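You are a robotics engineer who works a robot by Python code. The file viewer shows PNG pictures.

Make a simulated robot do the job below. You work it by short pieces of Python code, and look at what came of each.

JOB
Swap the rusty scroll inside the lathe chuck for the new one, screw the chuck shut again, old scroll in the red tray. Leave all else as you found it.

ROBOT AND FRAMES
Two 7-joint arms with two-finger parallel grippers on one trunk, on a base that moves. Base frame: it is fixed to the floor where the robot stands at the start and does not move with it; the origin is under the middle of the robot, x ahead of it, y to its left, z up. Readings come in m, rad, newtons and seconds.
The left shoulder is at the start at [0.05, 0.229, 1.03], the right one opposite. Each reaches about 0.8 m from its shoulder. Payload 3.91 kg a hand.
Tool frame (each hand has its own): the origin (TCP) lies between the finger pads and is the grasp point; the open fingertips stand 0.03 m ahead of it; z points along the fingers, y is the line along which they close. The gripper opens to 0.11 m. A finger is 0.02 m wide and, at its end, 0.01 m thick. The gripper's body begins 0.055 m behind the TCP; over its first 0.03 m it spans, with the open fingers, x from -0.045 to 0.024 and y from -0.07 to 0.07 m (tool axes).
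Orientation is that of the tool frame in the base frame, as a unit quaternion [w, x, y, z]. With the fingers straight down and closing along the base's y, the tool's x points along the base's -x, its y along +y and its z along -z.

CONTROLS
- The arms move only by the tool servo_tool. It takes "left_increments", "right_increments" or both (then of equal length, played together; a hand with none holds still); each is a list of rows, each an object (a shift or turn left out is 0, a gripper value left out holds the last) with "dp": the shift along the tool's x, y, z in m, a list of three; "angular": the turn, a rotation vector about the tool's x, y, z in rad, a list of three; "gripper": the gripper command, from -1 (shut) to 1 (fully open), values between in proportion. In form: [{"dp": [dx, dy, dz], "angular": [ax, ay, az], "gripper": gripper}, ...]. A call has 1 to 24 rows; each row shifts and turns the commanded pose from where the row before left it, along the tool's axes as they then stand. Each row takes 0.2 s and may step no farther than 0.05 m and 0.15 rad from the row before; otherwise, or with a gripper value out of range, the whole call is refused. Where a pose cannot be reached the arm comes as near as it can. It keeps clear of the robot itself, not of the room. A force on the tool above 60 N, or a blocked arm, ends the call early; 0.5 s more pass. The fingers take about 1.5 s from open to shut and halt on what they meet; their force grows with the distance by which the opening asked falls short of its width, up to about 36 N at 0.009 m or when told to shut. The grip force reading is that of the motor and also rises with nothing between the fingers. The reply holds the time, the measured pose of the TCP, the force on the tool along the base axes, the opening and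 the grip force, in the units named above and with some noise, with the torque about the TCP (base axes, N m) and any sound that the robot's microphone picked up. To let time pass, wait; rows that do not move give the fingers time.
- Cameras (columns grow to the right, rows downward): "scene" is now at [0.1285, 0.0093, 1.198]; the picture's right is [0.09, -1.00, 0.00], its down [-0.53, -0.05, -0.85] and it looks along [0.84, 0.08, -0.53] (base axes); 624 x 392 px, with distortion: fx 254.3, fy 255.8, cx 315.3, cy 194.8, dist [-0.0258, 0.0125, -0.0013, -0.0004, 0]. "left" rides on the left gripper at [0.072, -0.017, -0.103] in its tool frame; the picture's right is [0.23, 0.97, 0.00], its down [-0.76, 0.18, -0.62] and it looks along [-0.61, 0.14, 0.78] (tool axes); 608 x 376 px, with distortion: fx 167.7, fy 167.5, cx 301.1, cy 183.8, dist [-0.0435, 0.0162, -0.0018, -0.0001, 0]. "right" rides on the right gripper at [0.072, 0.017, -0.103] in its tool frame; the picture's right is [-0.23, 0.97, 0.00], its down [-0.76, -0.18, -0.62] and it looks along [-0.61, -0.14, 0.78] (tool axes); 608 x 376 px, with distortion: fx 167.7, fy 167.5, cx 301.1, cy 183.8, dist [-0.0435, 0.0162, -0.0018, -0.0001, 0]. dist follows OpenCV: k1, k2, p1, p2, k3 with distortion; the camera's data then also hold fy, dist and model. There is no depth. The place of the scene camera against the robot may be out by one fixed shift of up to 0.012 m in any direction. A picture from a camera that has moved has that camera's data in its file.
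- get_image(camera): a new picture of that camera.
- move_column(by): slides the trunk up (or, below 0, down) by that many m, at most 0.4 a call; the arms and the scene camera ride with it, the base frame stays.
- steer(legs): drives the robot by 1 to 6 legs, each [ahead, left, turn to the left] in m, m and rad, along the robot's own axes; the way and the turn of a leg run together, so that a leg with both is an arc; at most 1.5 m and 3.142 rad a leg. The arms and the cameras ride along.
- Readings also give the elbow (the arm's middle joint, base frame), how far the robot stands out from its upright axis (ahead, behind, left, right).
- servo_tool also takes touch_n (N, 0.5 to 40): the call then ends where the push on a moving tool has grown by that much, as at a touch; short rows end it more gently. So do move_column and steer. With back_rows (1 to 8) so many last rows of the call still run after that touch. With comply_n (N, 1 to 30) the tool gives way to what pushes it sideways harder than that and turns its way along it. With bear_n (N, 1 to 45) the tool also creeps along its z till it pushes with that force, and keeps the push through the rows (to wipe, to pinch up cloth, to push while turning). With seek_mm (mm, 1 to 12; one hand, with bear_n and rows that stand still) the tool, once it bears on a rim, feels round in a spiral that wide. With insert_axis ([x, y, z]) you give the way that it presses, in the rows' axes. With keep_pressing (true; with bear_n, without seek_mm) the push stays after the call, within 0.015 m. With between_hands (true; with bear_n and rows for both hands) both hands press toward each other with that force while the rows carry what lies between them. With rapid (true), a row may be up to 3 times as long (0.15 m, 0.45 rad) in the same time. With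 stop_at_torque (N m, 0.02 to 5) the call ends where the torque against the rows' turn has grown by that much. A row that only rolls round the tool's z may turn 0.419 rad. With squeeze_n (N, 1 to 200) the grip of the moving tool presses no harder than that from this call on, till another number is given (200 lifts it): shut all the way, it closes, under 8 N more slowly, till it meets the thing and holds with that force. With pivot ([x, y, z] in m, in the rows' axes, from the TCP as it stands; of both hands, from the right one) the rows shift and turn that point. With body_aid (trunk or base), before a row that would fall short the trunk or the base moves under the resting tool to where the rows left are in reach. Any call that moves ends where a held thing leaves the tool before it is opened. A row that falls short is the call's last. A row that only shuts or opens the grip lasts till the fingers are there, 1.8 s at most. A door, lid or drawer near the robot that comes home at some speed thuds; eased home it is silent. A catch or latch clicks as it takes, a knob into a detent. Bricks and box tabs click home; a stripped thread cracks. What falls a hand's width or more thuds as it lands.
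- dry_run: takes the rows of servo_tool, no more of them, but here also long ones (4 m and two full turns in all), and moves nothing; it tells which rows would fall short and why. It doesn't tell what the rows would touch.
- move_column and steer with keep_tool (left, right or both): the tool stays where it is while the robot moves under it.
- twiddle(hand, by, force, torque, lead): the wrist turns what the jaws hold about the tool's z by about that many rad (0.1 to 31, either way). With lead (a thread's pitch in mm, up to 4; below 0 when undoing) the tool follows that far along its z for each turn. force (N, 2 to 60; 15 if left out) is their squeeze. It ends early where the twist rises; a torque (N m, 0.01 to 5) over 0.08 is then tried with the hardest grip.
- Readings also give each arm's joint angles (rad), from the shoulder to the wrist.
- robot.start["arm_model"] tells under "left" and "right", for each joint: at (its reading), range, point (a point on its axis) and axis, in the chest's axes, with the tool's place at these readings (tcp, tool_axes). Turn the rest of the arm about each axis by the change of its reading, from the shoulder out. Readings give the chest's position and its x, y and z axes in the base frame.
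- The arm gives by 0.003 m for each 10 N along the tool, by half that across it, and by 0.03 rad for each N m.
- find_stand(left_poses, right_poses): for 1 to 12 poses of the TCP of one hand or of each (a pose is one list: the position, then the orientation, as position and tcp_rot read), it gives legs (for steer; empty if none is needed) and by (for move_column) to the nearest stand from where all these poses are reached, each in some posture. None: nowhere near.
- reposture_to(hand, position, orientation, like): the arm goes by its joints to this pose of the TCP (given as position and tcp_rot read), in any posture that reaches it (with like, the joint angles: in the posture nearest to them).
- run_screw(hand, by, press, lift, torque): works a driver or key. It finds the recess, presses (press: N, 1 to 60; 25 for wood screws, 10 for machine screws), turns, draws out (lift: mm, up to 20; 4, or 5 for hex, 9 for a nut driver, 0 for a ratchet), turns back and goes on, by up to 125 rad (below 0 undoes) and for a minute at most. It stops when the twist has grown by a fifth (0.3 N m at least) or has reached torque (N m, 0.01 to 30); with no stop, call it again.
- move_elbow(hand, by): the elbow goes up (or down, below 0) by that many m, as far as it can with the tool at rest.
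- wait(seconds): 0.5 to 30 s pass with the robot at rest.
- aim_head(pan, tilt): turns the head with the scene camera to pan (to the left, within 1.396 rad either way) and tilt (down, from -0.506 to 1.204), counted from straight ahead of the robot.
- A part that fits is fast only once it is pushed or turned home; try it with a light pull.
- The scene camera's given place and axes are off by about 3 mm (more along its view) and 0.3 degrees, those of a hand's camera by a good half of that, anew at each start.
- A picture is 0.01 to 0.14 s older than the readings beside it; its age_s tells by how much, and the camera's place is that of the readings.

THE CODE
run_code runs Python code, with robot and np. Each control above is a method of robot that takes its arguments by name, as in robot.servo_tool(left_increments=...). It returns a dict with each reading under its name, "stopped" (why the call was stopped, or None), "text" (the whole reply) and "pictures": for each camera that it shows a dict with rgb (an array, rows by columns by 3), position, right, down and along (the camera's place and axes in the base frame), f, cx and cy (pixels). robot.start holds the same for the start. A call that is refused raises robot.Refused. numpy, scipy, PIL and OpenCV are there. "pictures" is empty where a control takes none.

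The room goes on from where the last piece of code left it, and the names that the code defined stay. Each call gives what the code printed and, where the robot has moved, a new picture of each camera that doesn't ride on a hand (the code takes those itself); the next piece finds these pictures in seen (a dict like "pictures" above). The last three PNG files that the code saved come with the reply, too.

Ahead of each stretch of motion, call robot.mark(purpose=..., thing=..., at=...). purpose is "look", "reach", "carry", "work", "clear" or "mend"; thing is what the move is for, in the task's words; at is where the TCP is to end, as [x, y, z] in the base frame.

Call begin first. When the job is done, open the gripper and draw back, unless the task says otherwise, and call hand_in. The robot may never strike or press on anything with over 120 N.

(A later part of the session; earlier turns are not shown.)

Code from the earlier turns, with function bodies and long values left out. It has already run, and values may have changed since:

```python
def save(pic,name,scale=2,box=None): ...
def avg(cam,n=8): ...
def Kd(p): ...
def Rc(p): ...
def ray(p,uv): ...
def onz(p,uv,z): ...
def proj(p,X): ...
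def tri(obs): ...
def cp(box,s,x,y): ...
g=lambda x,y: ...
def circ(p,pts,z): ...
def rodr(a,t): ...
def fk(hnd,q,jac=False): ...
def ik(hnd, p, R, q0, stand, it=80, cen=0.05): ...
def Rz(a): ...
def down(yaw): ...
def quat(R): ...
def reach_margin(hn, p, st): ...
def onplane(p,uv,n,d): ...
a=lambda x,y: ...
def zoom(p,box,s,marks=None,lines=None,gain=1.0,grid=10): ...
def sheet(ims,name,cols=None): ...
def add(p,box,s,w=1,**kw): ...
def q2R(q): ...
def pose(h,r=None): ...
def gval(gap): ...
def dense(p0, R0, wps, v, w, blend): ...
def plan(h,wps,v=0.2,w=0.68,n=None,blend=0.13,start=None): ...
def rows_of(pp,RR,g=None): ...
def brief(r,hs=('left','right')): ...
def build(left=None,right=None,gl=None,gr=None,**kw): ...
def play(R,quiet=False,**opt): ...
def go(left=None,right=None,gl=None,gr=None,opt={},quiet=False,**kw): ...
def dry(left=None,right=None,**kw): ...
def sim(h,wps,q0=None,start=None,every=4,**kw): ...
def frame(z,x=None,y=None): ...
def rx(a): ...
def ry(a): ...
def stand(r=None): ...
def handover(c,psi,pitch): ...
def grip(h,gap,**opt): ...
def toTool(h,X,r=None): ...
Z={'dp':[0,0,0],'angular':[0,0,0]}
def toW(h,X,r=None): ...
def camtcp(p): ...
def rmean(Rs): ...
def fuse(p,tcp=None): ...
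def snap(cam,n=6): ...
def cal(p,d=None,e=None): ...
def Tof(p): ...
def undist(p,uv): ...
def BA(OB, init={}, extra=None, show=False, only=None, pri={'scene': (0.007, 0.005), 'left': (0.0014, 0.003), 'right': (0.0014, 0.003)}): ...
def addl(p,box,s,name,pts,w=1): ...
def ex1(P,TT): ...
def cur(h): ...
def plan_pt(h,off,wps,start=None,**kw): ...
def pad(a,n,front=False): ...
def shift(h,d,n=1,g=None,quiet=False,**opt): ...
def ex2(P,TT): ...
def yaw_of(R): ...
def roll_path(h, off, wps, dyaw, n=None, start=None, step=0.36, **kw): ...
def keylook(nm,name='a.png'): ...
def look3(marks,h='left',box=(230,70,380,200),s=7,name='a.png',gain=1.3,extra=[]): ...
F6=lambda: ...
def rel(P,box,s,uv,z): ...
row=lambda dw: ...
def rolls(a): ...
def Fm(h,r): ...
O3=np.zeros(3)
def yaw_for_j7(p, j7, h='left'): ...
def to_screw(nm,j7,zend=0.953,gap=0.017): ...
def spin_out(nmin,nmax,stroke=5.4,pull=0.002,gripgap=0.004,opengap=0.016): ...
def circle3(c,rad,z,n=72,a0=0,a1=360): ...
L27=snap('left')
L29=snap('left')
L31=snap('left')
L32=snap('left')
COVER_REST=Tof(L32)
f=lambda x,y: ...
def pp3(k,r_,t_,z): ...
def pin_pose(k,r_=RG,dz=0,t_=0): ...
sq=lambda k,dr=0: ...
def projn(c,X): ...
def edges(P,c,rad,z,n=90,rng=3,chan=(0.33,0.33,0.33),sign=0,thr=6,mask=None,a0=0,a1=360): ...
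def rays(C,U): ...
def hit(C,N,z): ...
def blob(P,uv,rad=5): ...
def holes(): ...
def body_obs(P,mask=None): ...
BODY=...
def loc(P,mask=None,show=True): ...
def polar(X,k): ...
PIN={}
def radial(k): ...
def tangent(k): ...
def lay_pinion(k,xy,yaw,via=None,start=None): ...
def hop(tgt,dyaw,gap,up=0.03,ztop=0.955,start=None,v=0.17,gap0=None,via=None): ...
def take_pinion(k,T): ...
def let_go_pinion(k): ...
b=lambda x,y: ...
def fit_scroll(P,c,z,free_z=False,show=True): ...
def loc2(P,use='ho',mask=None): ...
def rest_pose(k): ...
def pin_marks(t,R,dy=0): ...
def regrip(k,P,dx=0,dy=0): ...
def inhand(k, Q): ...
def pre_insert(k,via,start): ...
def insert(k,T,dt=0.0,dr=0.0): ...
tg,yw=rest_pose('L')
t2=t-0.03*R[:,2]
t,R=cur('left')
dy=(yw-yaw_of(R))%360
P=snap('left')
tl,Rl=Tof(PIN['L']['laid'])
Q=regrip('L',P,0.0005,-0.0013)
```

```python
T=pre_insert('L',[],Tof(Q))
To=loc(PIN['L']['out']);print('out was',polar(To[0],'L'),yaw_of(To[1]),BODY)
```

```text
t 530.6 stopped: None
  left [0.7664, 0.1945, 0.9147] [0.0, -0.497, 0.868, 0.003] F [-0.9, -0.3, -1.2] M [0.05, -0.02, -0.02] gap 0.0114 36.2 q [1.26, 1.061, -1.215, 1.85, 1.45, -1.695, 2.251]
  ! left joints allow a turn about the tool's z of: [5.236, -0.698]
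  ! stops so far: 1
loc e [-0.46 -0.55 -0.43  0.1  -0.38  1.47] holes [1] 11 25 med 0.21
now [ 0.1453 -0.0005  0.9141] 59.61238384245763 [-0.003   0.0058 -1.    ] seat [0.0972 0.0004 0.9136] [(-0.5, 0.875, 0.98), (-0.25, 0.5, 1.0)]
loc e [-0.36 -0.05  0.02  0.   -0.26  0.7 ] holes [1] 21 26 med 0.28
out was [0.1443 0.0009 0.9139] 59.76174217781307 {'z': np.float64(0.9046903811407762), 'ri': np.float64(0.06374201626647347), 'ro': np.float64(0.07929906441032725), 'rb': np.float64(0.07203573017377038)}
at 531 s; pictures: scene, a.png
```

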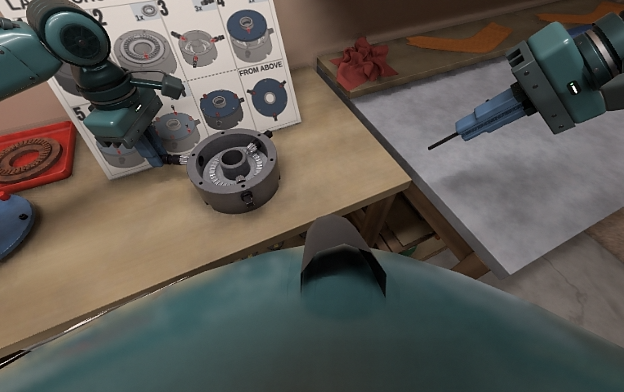

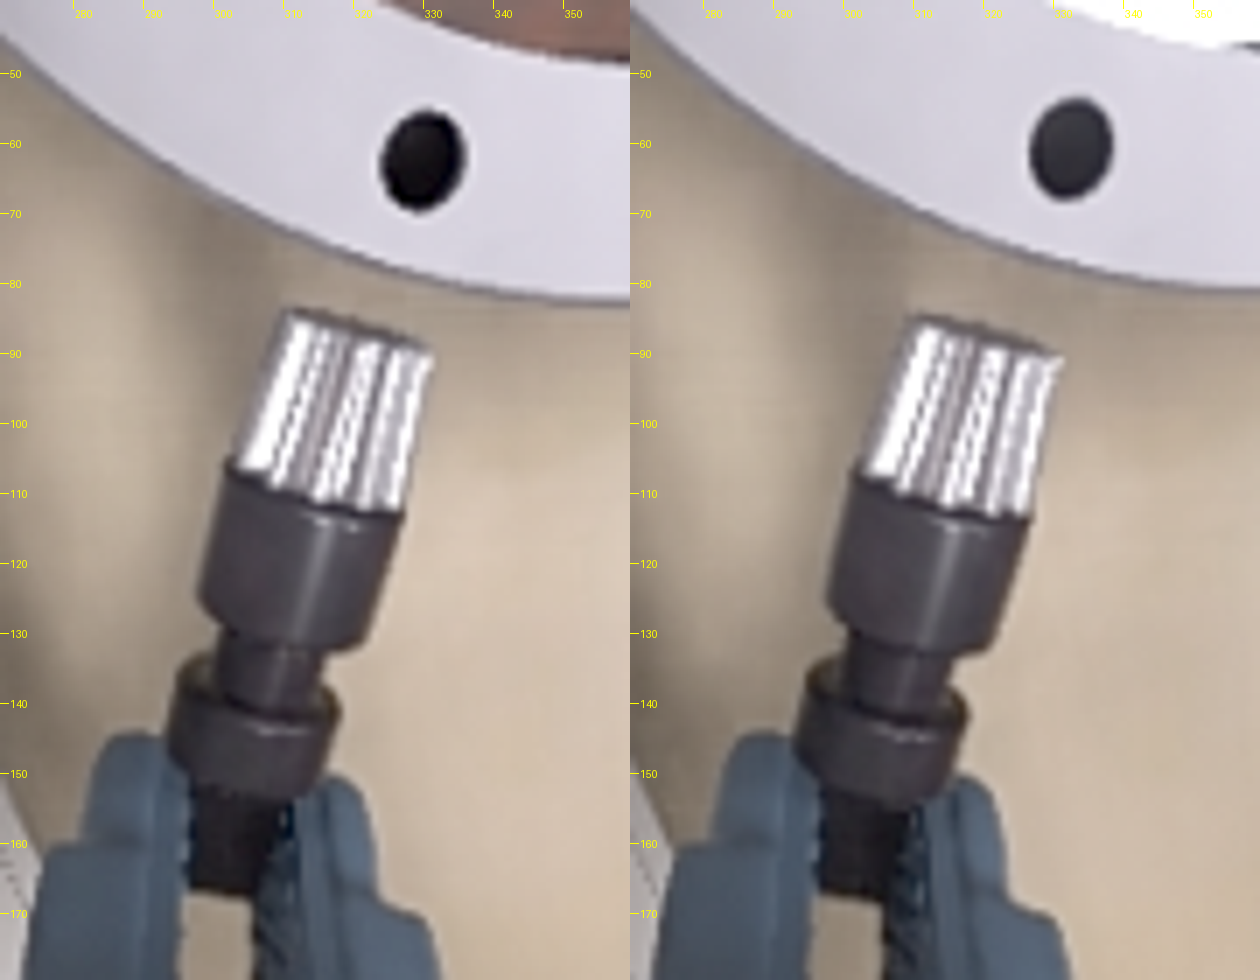

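```python
robot.mark(purpose='work',thing='left pinion (slide into its bore)',at=PIN['L']['T'][0].tolist())
T=insert('L',T,dt=0.0002,dr=-0.0011)
```

```text
t 532.6 stopped: stopped in row 8 (left hand): the force on the tool changed by as much as was asked; the commanded pose now lies on the row's line, as far along as the tool got
  left [0.7527, 0.1757, 0.9144] [-0.001, -0.498, 0.867, 0.003] F [2.4, 1.5, -0.1] M [0.03, -0.05, 0.04] gap 0.0114 35.9 q [1.295, 1.023, -1.253, 1.876, 1.459, -1.695, 2.323]
  ! left joints allow a turn about the tool's z of: [5.236, -0.698]
  ! stops so far: 1
  ! stopped in row 8 (left hand): the force on the tool changed by as much as was asked; the commanded pose now lies on the row's line, as far along as the tool got
loc e [ 0.5  -0.94 -1.47  0.46 -0.37 -1.84] holes [1, 2] 32 35 med 0.48
now [0.1225 0.0002 0.9135] 59.56601333565953 [-0.0037  0.005  -1.    ] seat [0.0972 0.0004 0.9136]
at 533 s; pictures: scene, a.png
```

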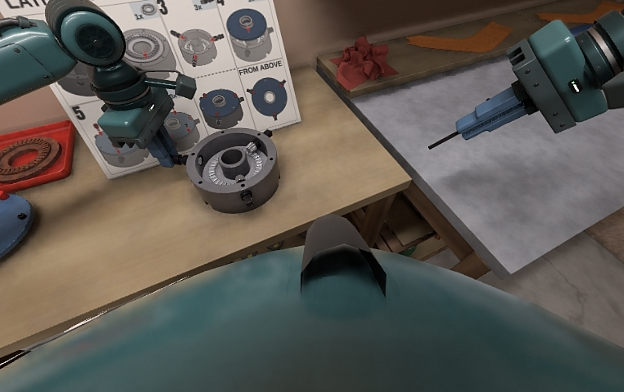

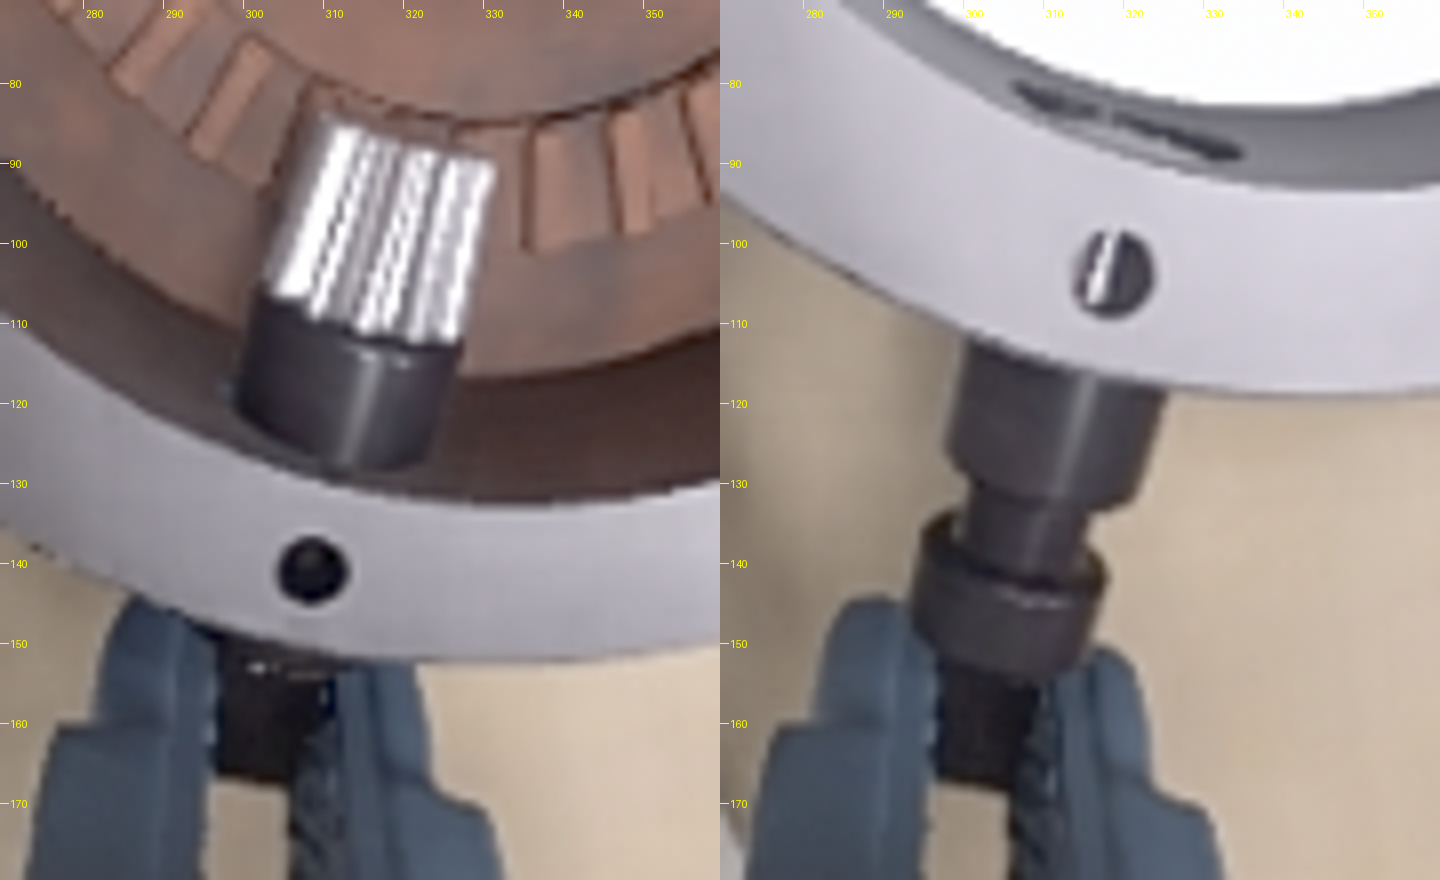

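```python
robot.mark(purpose='work',thing='left pinion (slide into its bore)',at=PIN['L']['T'][0].tolist())
k='L';a=polar(T[0],k);s_=polar(PIN[k]['T'][0],k);R=pose('left')[1]
rw=lambda dw:{'dp':[float(x) for x in R.T@np.array(dw)]}
L=a[0]-s_[0]+0.0009+0.0007
rows=[rw(0.0007*radial(k)+[0,0,0.0011]+0.0002*tangent(k))]+[rw(-L/8*radial(k))]*8
r=play({'left_increments':rows+[Z]},touch_n=8)
P=snap('left');T=loc(P);print('now',polar(T[0],k),yaw_of(T[1]),T[1][:,2],'seat',s_);PIN[k]['in']=P
sheet([zoom(q,(270,70,360,180),8,gain=1.6) for q in (PIN[k]['pic'],P)],'a.png')
```

```text
t 534.0 stopped: stopped in row 4 (left hand): the force on the tool changed by as much as was asked; the commanded pose now lies on the row's line, as far along as the tool got
  left [0.7525, 0.1755, 0.9147] [0.003, -0.498, 0.867, 0.0] F [4.3, 2.4, -0.1] M [0.06, -0.09, 0.07] gap 0.0114 36.3 q [1.292, 1.025, -1.25, 1.885, 1.452, -1.693, 2.33]
  ! left joints allow a turn about the tool's z of: [5.236, -0.698]
  ! stops so far: 1
  ! stopped in row 4 (left hand): the force on the tool changed by as much as was asked; the commanded pose now lies on the row's line, as far along as the tool got
loc e [ 0.99 -0.5  -0.77  0.53 -0.3  -1.23] holes [1, 2] 33 35 med 0.47
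now [0.1222 0.0002 0.9139] 59.66961987974732 [ 0.0058  0.0039 -1.    ] seat [0.0972 0.0004 0.9136]
at 534 s; pictures: scene, a.png
```

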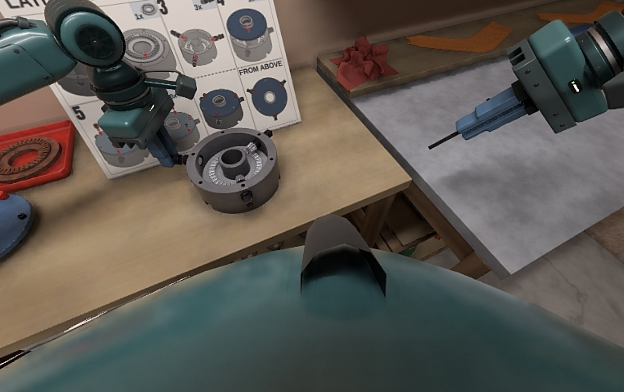

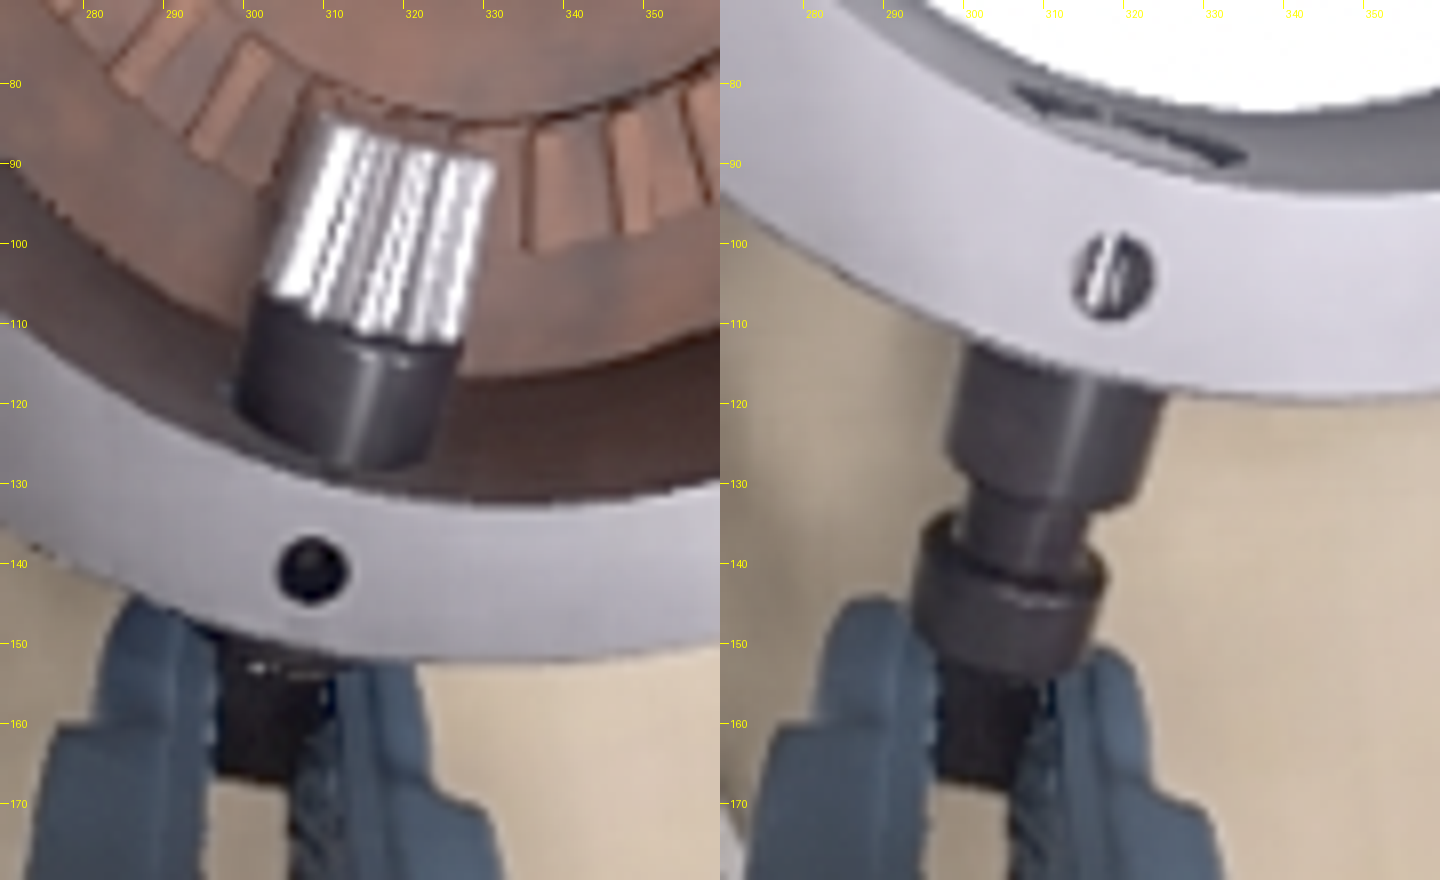

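```python
a=polar(T[0],k);R=pose('left')[1]
L=a[0]-s_[0]+0.0009+0.0012
rows=[rw(0.0012*radial(k)-0.0009*tangent(k)),Z]+[rw(-L/8*radial(k))]*8
r=play({'left_increments':rows+[Z]},touch_n=8)
P=snap('left');T=loc(P);print('now',polar(T[0],k),yaw_of(T[1]),T[1][:,2],'seat',s_);PIN[k]['in']=P
sheet([zoom(q,(270,70,360,180),8,gain=1.6) for q in (PIN[k]['pic'],P)],'a.png')
```

```text
t 535.6 stopped: stopped in row 5 (left hand): the force on the tool changed by as much as was asked; the commanded pose now lies on the row's line, as far along as the tool got
  left [0.7521, 0.1741, 0.9143] [0.001, -0.499, 0.867, 0.0] F [0.7, 0.0, -0.4] M [0.01, 0.04, 0.01] gap 0.0114 36.0 q [1.29, 1.021, -1.246, 1.883, 1.454, -1.693, 2.334]
  ! left joints allow a turn about the tool's z of: [5.236, -0.698]
  ! stops so far: 1
  ! stopped in row 5 (left hand): the force on the tool changed by as much as was asked; the commanded pose now lies on the row's line, as far along as the tool got
loc e [ 0.66 -0.9   0.28  0.3   0.12 -2.8 ] holes [1, 2] 33 35 med 0.42
now [0.1206 0.     0.914 ] 59.7191673803512 [ 0.0031  0.0017 -1.    ] seat [0.0972 0.0004 0.9136]
at 536 s; pictures: scene, a.png
```

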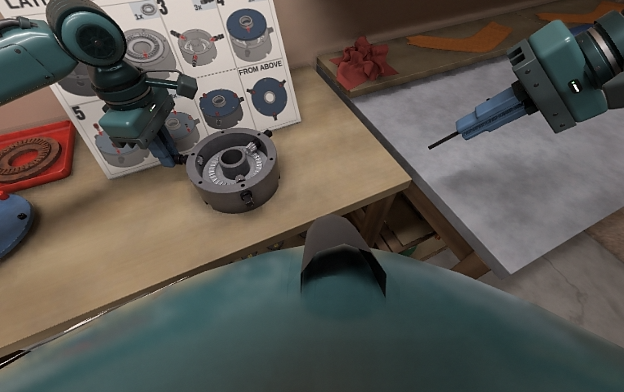

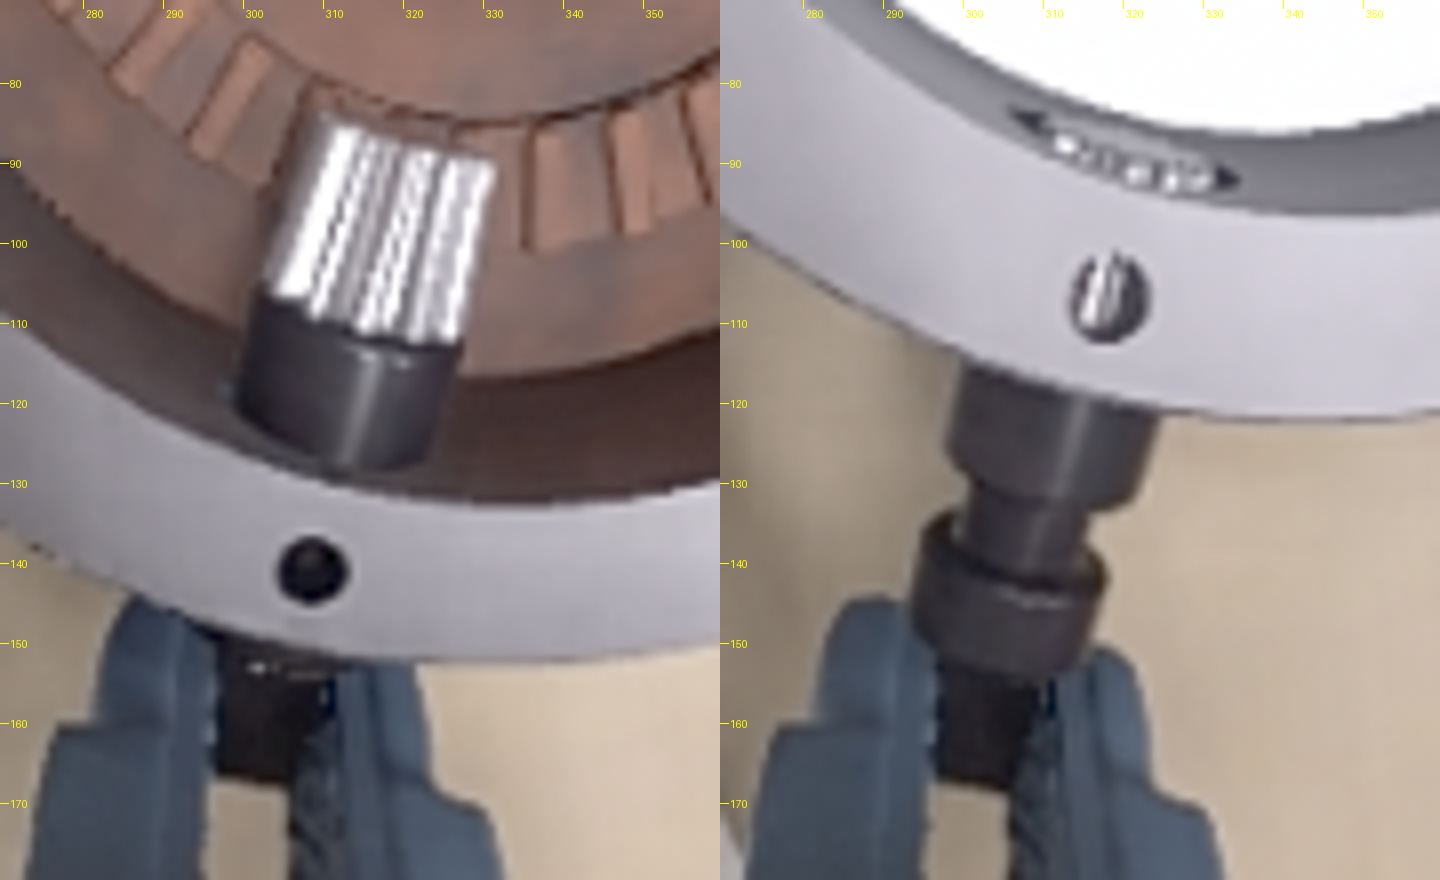

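```python
a=polar(T[0],k);R=pose('left')[1]
L=a[0]-s_[0]+0.0009
rows=[rw(-L/7*radial(k))]*7
r=play({'left_increments':rows+[Z]},touch_n=8)
P=snap('left');T=loc(P);print('now',polar(T[0],k),yaw_of(T[1]),T[1][:,2],'seat',s_);PIN[k]['in']=P
sheet([zoom(q,(270,70,360,180),8,gain=1.6) for q in (PIN[k]['pic'],P)],'a.png')
```

```text
t 537.8 stopped: stopped in row 8 (left hand): the force on the tool changed by as much as was asked; the commanded pose now lies on the row's line, as far along as the tool got
  left [0.7412, 0.1546, 0.9138] [-0.003, -0.496, 0.868, 0.0] F [0.6, -2.1, -0.5] M [-0.04, -0.07, 0.02] gap 0.0114 35.7 q [1.288, 0.972, -1.244, 1.89, 1.456, -1.703, 2.382]
  ! left joints allow a turn about the tool's z of: [5.411, -0.524]
  ! stops so far: 1
  ! stopped in row 8 (left hand): the force on the tool changed by as much as was asked; the commanded pose now lies on the row's line, as far along as the tool got
loc e [ 0.11  0.1  -0.23  0.79 -0.81  1.12] holes [0, 1, 2] 44 44 med 0.46
now [0.0989 0.0001 0.9136] 59.52998744961667 [-0.0056 -0.0019 -1.    ] seat [0.0972 0.0004 0.9136]
at 538 s; pictures: scene, a.png
```

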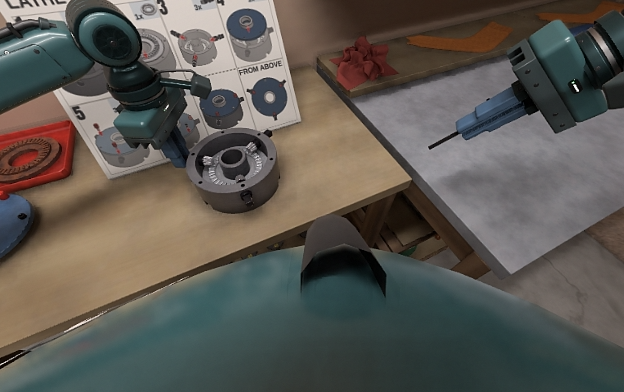

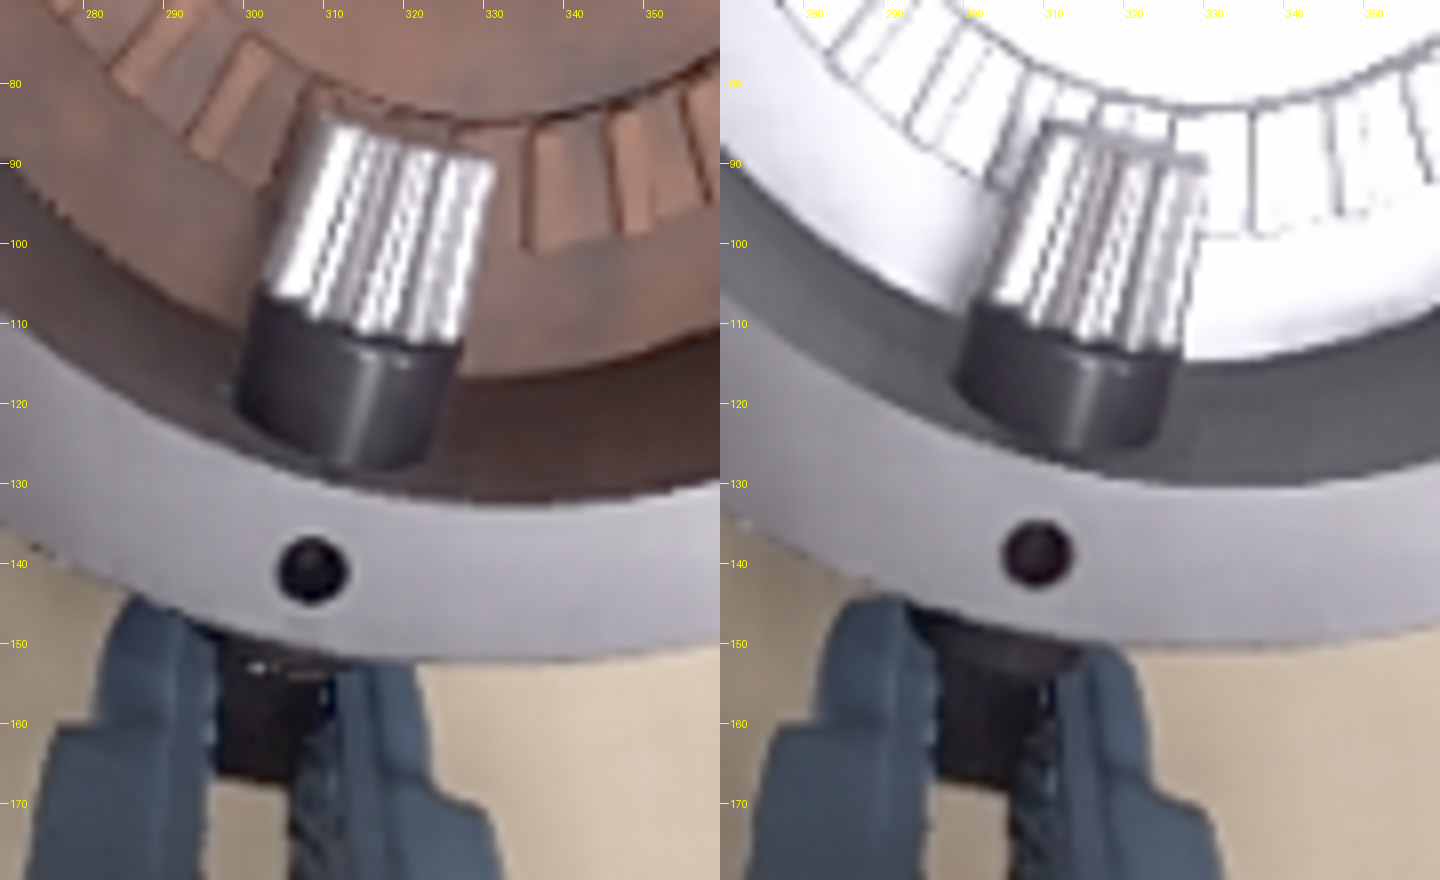

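```python
R=pose('left')[1]
rows=[rw(-0.0006*tangent(k))]+[rw(-0.0012*radial(k))]*2
r=play({'left_increments':rows+[Z,Z]},touch_n=10)
P=snap('left');T=loc(P);print('now',polar(T[0],k),yaw_of(T[1]),T[1][:,2],'seat',s_);PIN[k]['in']=P
sheet([zoom(q,(270,70,360,180),8,gain=1.6) for q in (PIN[k]['pic'],P)],'a.png')
```

```text
t 539.6 stopped: None
  left [0.7405, 0.1534, 0.9153] [-0.003, -0.496, 0.868, 0.0] F [-0.1, 0.0, 1.9] M [-0.01, 0.02, 0.04] gap 0.0114 36.3 q [1.288, 0.965, -1.244, 1.888, 1.452, -1.705, 2.388]
  ! left joints allow a turn about the tool's z of: [5.411, -0.524]
  ! stops so far: 1
loc e [ 0.66 -0.45 -0.95  1.15 -0.77  1.15] holes [0, 1, 2] 44 43 med 0.49
now [ 0.0972 -0.0006  0.9135] 59.52598491920776 [-0.0042 -0.0021 -1.    ] seat [0.0972 0.0004 0.9136]
at 540 s; pictures: scene, a.png
```

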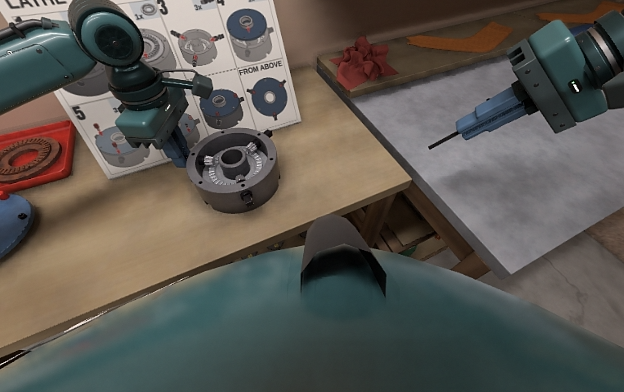

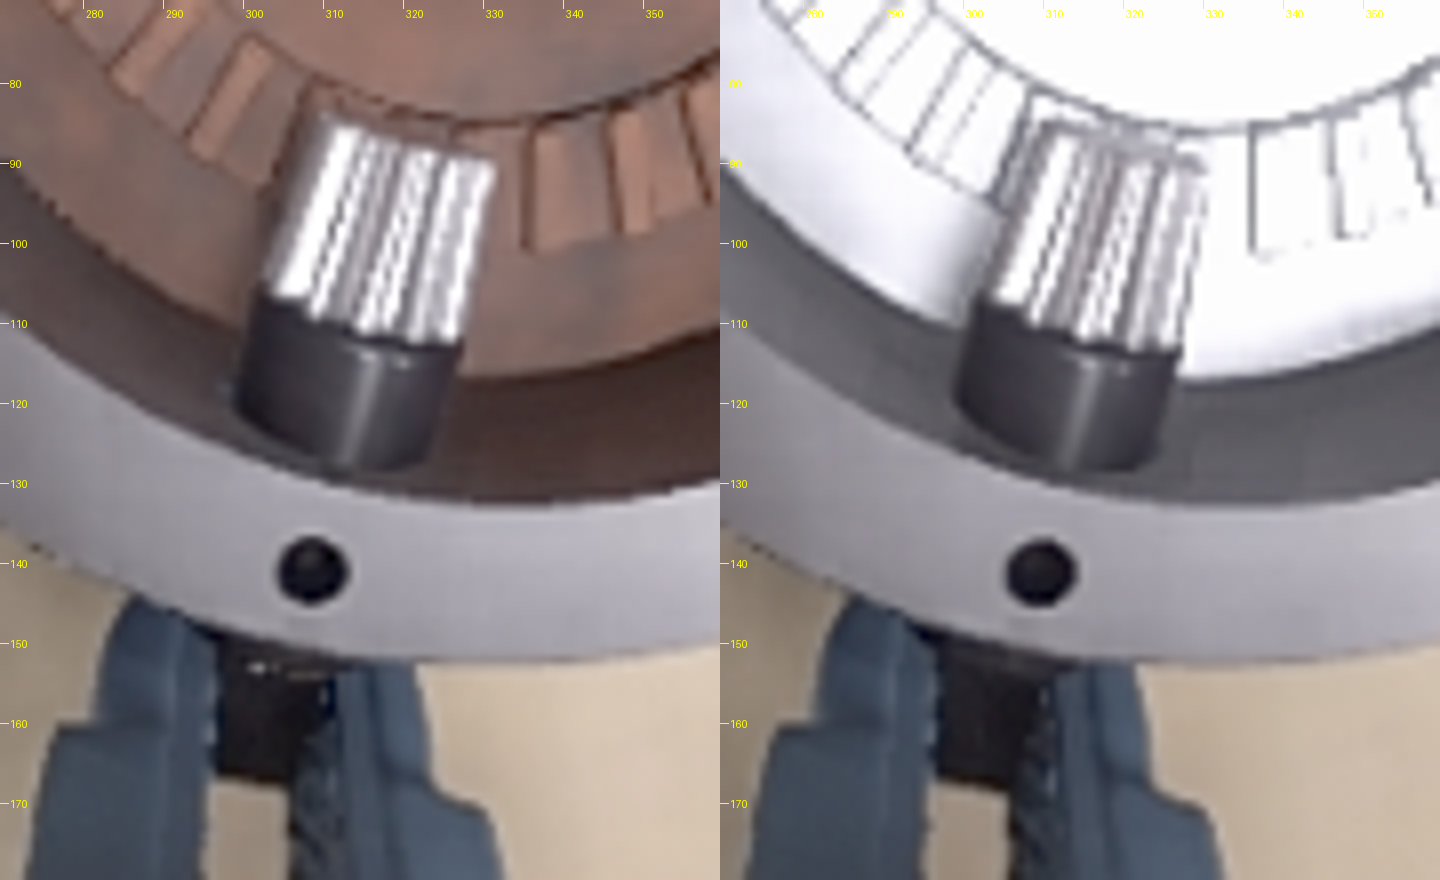

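```python
R=pose('left')[1]
r=play({'left_increments':[rw(-0.0005*radial(k)),Z]},quiet=True)
robot.mark(purpose='clear',thing='left pinion',at=(PIN['L']['T'][0]+[0,0,0.03]).tolist())
grip('left',0.024)
PALL=snap('left')
print(COVER_REST if not isinstance(COVER_REST,dict) else COVER_REST.keys())
print(Tof(L31)[0],yaw_of(Tof(L31)[1]),Tof(L32)[0],yaw_of(Tof(L32)[1]))
t,R=cur('left');tg=Tof(L31)[0].copy();ywc=yaw_of(Tof(L31)[1])
robot.mark(purpose='reach',thing='cover',at=tg.tolist())
r=hop(tg+[0,0,0.03],ywc-yaw_of(R),0.07,start=(t,R),ztop=0.965,v=0.2)
P=snap('left');print(Tof(P)[0],yaw_of(Tof(P)[1]))
zoom(PALL,(200,0,460,190),5,gain=1.0).save('b.png')
sheet([zoom(q,(200,20,420,260),4,gain=1.3) for q in (L32,P)],'a.png')
```

```text
t 540.7 stopped: None
  left [0.7412, 0.1542, 0.9126] [-0.004, -0.497, 0.868, 0.0] F [0.7, -0.1, -0.4] M [0.03, -0.01, 0.0] gap 0.0244 0.0 q [1.286, 0.965, -1.244, 1.888, 1.452, -1.702, 2.386]
  ! left joints allow a turn about the tool's z of: [5.411, -0.524]
  ! stops so far: 1
(array([0.7561, 0.5009, 0.891 ]), array([[-0.8625, -0.506 , -0.0052],
       [-0.506 ,  0.8626, -0.0015],
       [ 0.0052,  0.0013, -1.    ]]))
[0.7564 0.5009 0.8924] 30.381234973661435 [0.7561 0.5009 0.891 ] 30.395397194793745
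t 544.1 stopped: None
  left [0.7552, 0.4979, 0.9226] [0.003, -0.264, 0.965, 0.0] F [-0.5, 0.8, 0.9] M [0.0, 0.0, -0.02] gap 0.0697 0.1 q [1.166, 1.817, -1.253, 1.756, 1.648, -1.473, 0.942]
  ! left joints allow a turn about the tool's z of: [3.84, -1.92]
  ! stops so far: 1
[0.755  0.4987 0.9227] 30.51992920105796
at 544 s; pictures: scene, b.png, a.png
```

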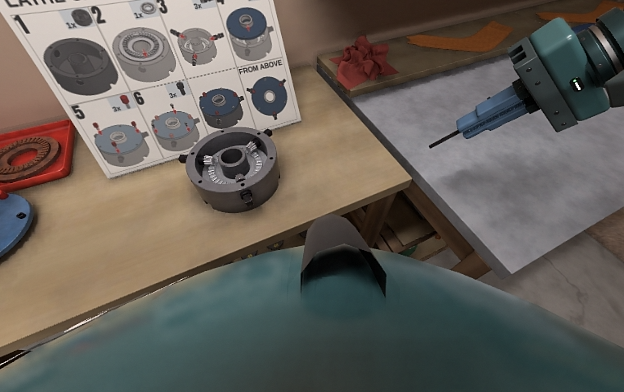

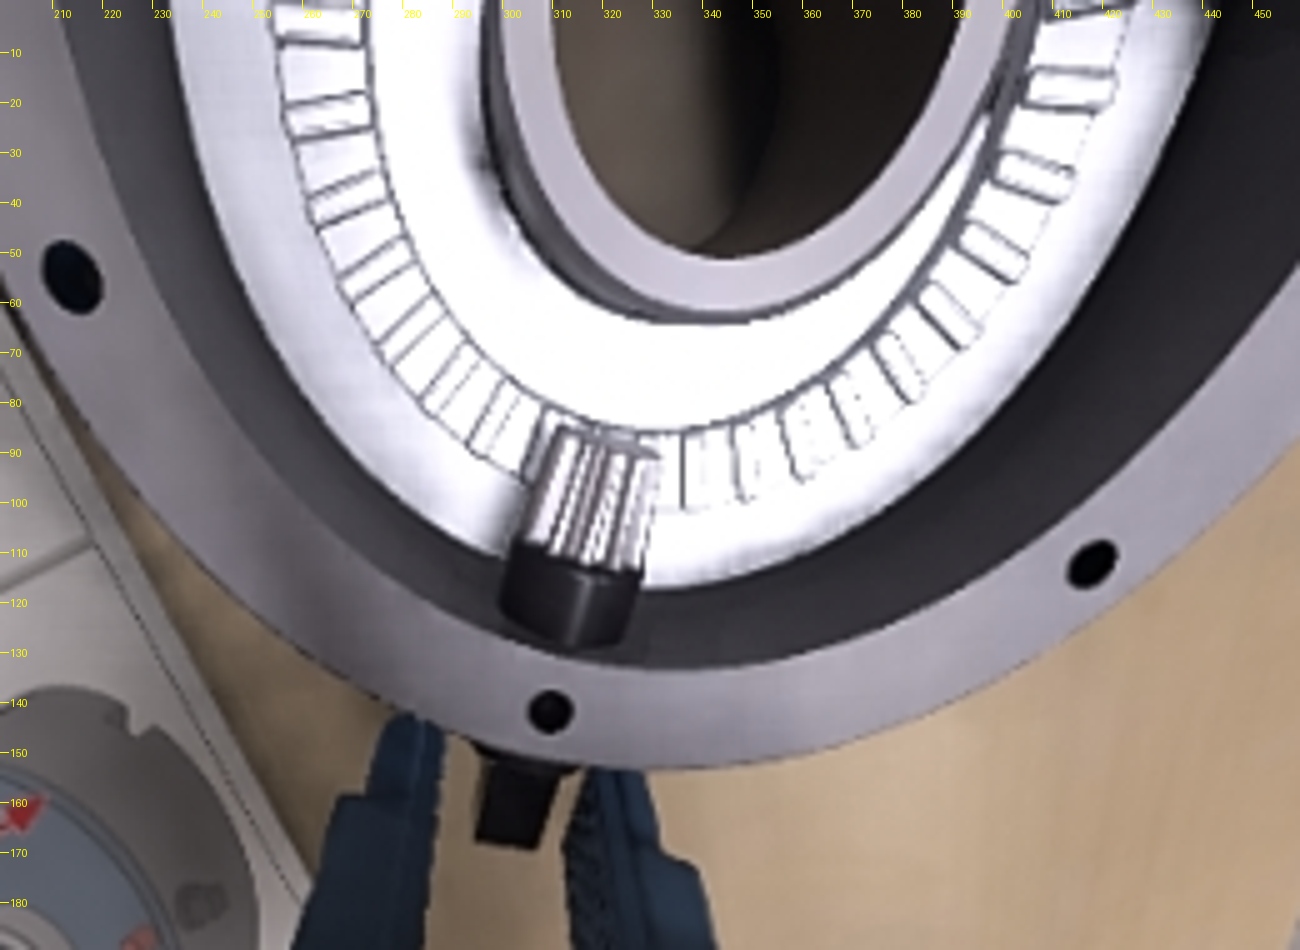

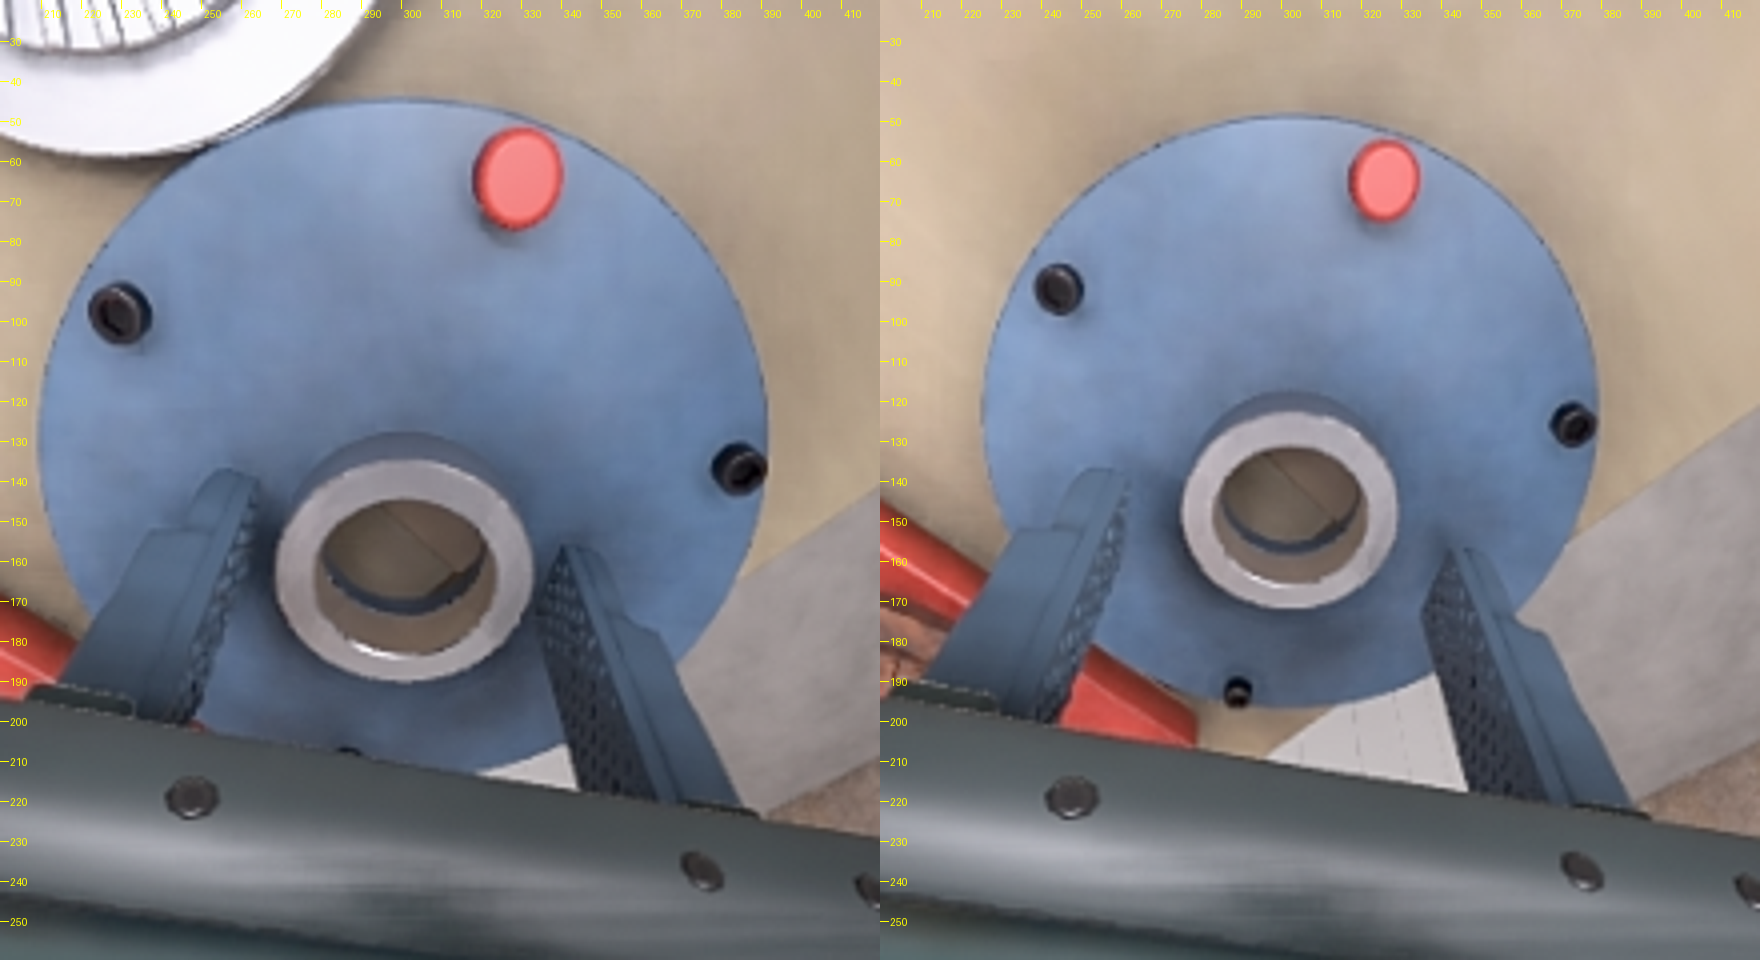

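```python
box=(200,20,420,260);dz=0.8915-0.9466
A={'pF':((518,178),(504,180),0.9254),'sR':((120,313),(179,289),0.917),'sL':((739,468),(693,424),0.917),'col':((404,570),(410,510),0.930)}
D=[]
for n,(a,b,z) in A.items():
    Xa=onz(cal(L32),cp(box,4,*a),z+dz);Xb=onz(cal(P),cp(box,4,*b),z+dz);print(n,Xa.round(4),Xb.round(4),((Xb-Xa)*1e3).round(1));D.append(Xb-Xa)
print(np.mean(D,0))
sheet([zoom(q,(200,20,420,220),4,gain=1.3) for q in (L27,L29,L31)],'a.png',cols=2)
for q in (L27,L29,L31,L32): print(Tof(q)[0],yaw_of(Tof(q)[1]),Tof(q)[1][:,2])
```

```text
pF [0.6939 0.4656 0.8703] [0.6935 0.4658 0.8703] [-0.4  0.3  0. ]
sR [0.7561 0.43   0.8619] [0.7554 0.4305 0.8619] [-0.7  0.5  0. ]
sL [0.6936 0.5377 0.8619] [0.6933 0.5379 0.8619] [-0.3  0.1  0. ]
col [0.754  0.499  0.8749] [0.7539 0.4995 0.8749] [-0.1  0.5  0. ]
[-0.0004  0.0004  0.    ]
[0.6905 0.069  0.9466] -0.15855571965197643 [ 0.0047  0.0037 -1.    ]
[0.6898 0.0691 0.9583] -0.2500525659078026 [ 0.0028  0.0043 -1.    ]
[0.7564 0.5009 0.8924] 30.381234973661435 [-0.0018  0.0005 -1.    ]
[0.7561 0.5009 0.891 ] 30.395397194793745 [-0.0052 -0.0015 -1.    ]
at 544 s; pictures: a.png
```

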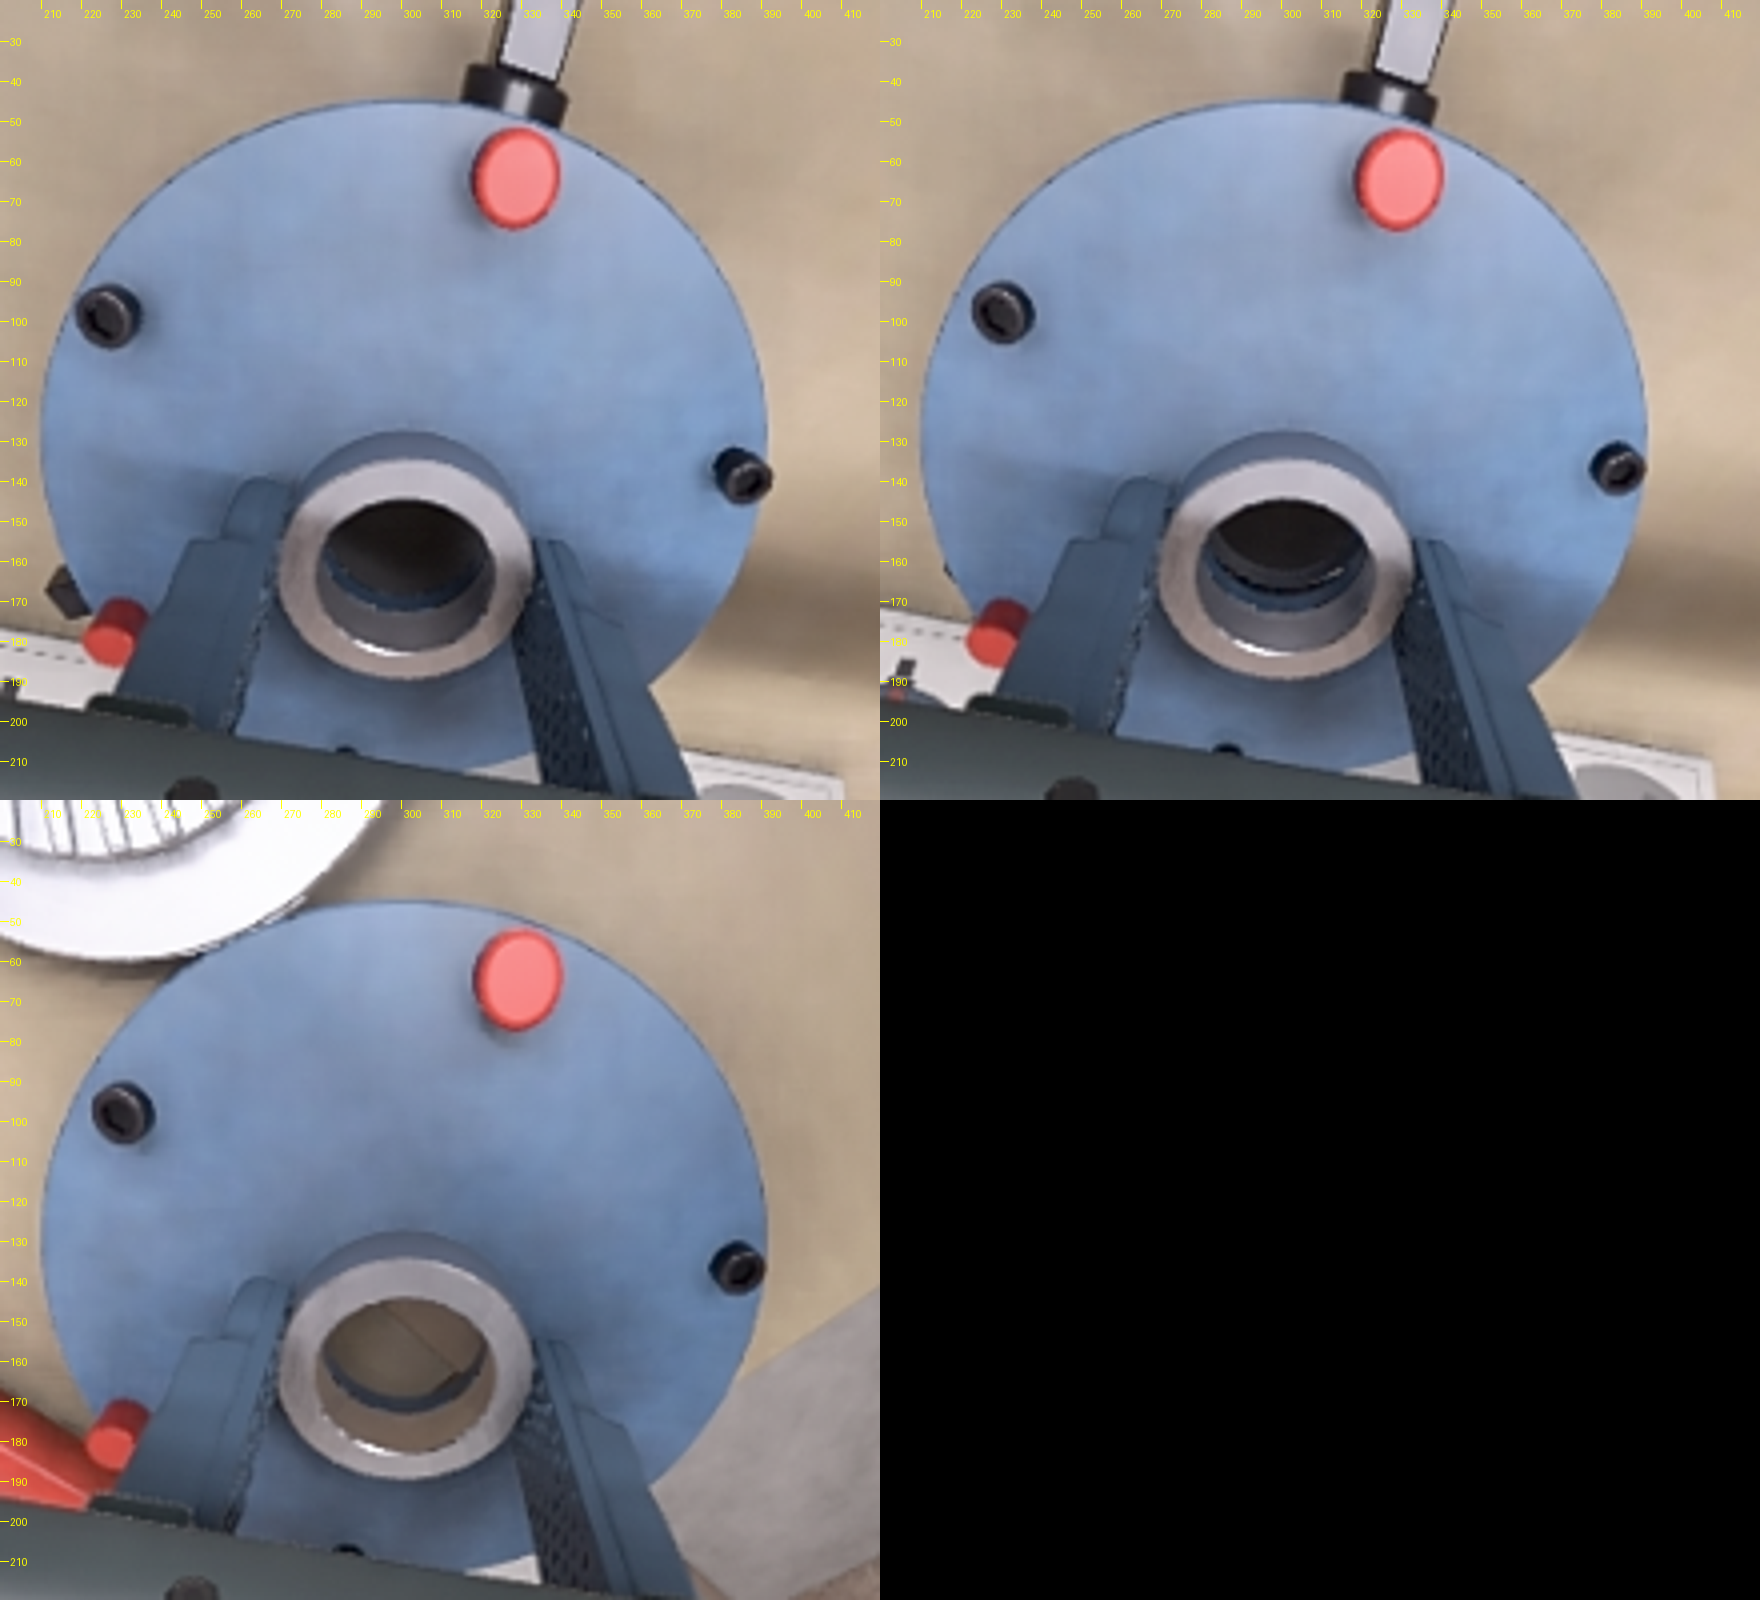

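```python
tg=np.array([0.7561-0.0003,0.5009+0.0004,0.8915])
pp,RR=plan('left',[(tg,down(30.4))],start=Tof(P),v=0.06,blend=0.06)
r=play({'left_increments':rows_of(pp,RR)+[Z,{'gripper':-1},Z]})
L40=snap('left');print(Tof(L40)[0],yaw_of(Tof(L40)[1]))
sheet([zoom(q,(200,20,420,220),4,gain=1.3) for q in (L29,L40)],'a.png',cols=2)
```

```text
t 546.2 stopped: None
  left [0.7568, 0.5022, 0.8928] [-0.004, -0.26, 0.966, 0.0] F [-0.3, 0.7, 0.3] M [-0.02, 0.04, -0.02] gap 0.0518 35.8 q [1.127, 1.798, -1.312, 1.73, 1.644, -1.389, 0.923]
  ! left joints allow a turn about the tool's z of: [3.84, -1.92]
  ! stops so far: 1
[0.7563 0.5019 0.8933] 30.121028874734026
at 546 s; pictures: scene, a.png
```

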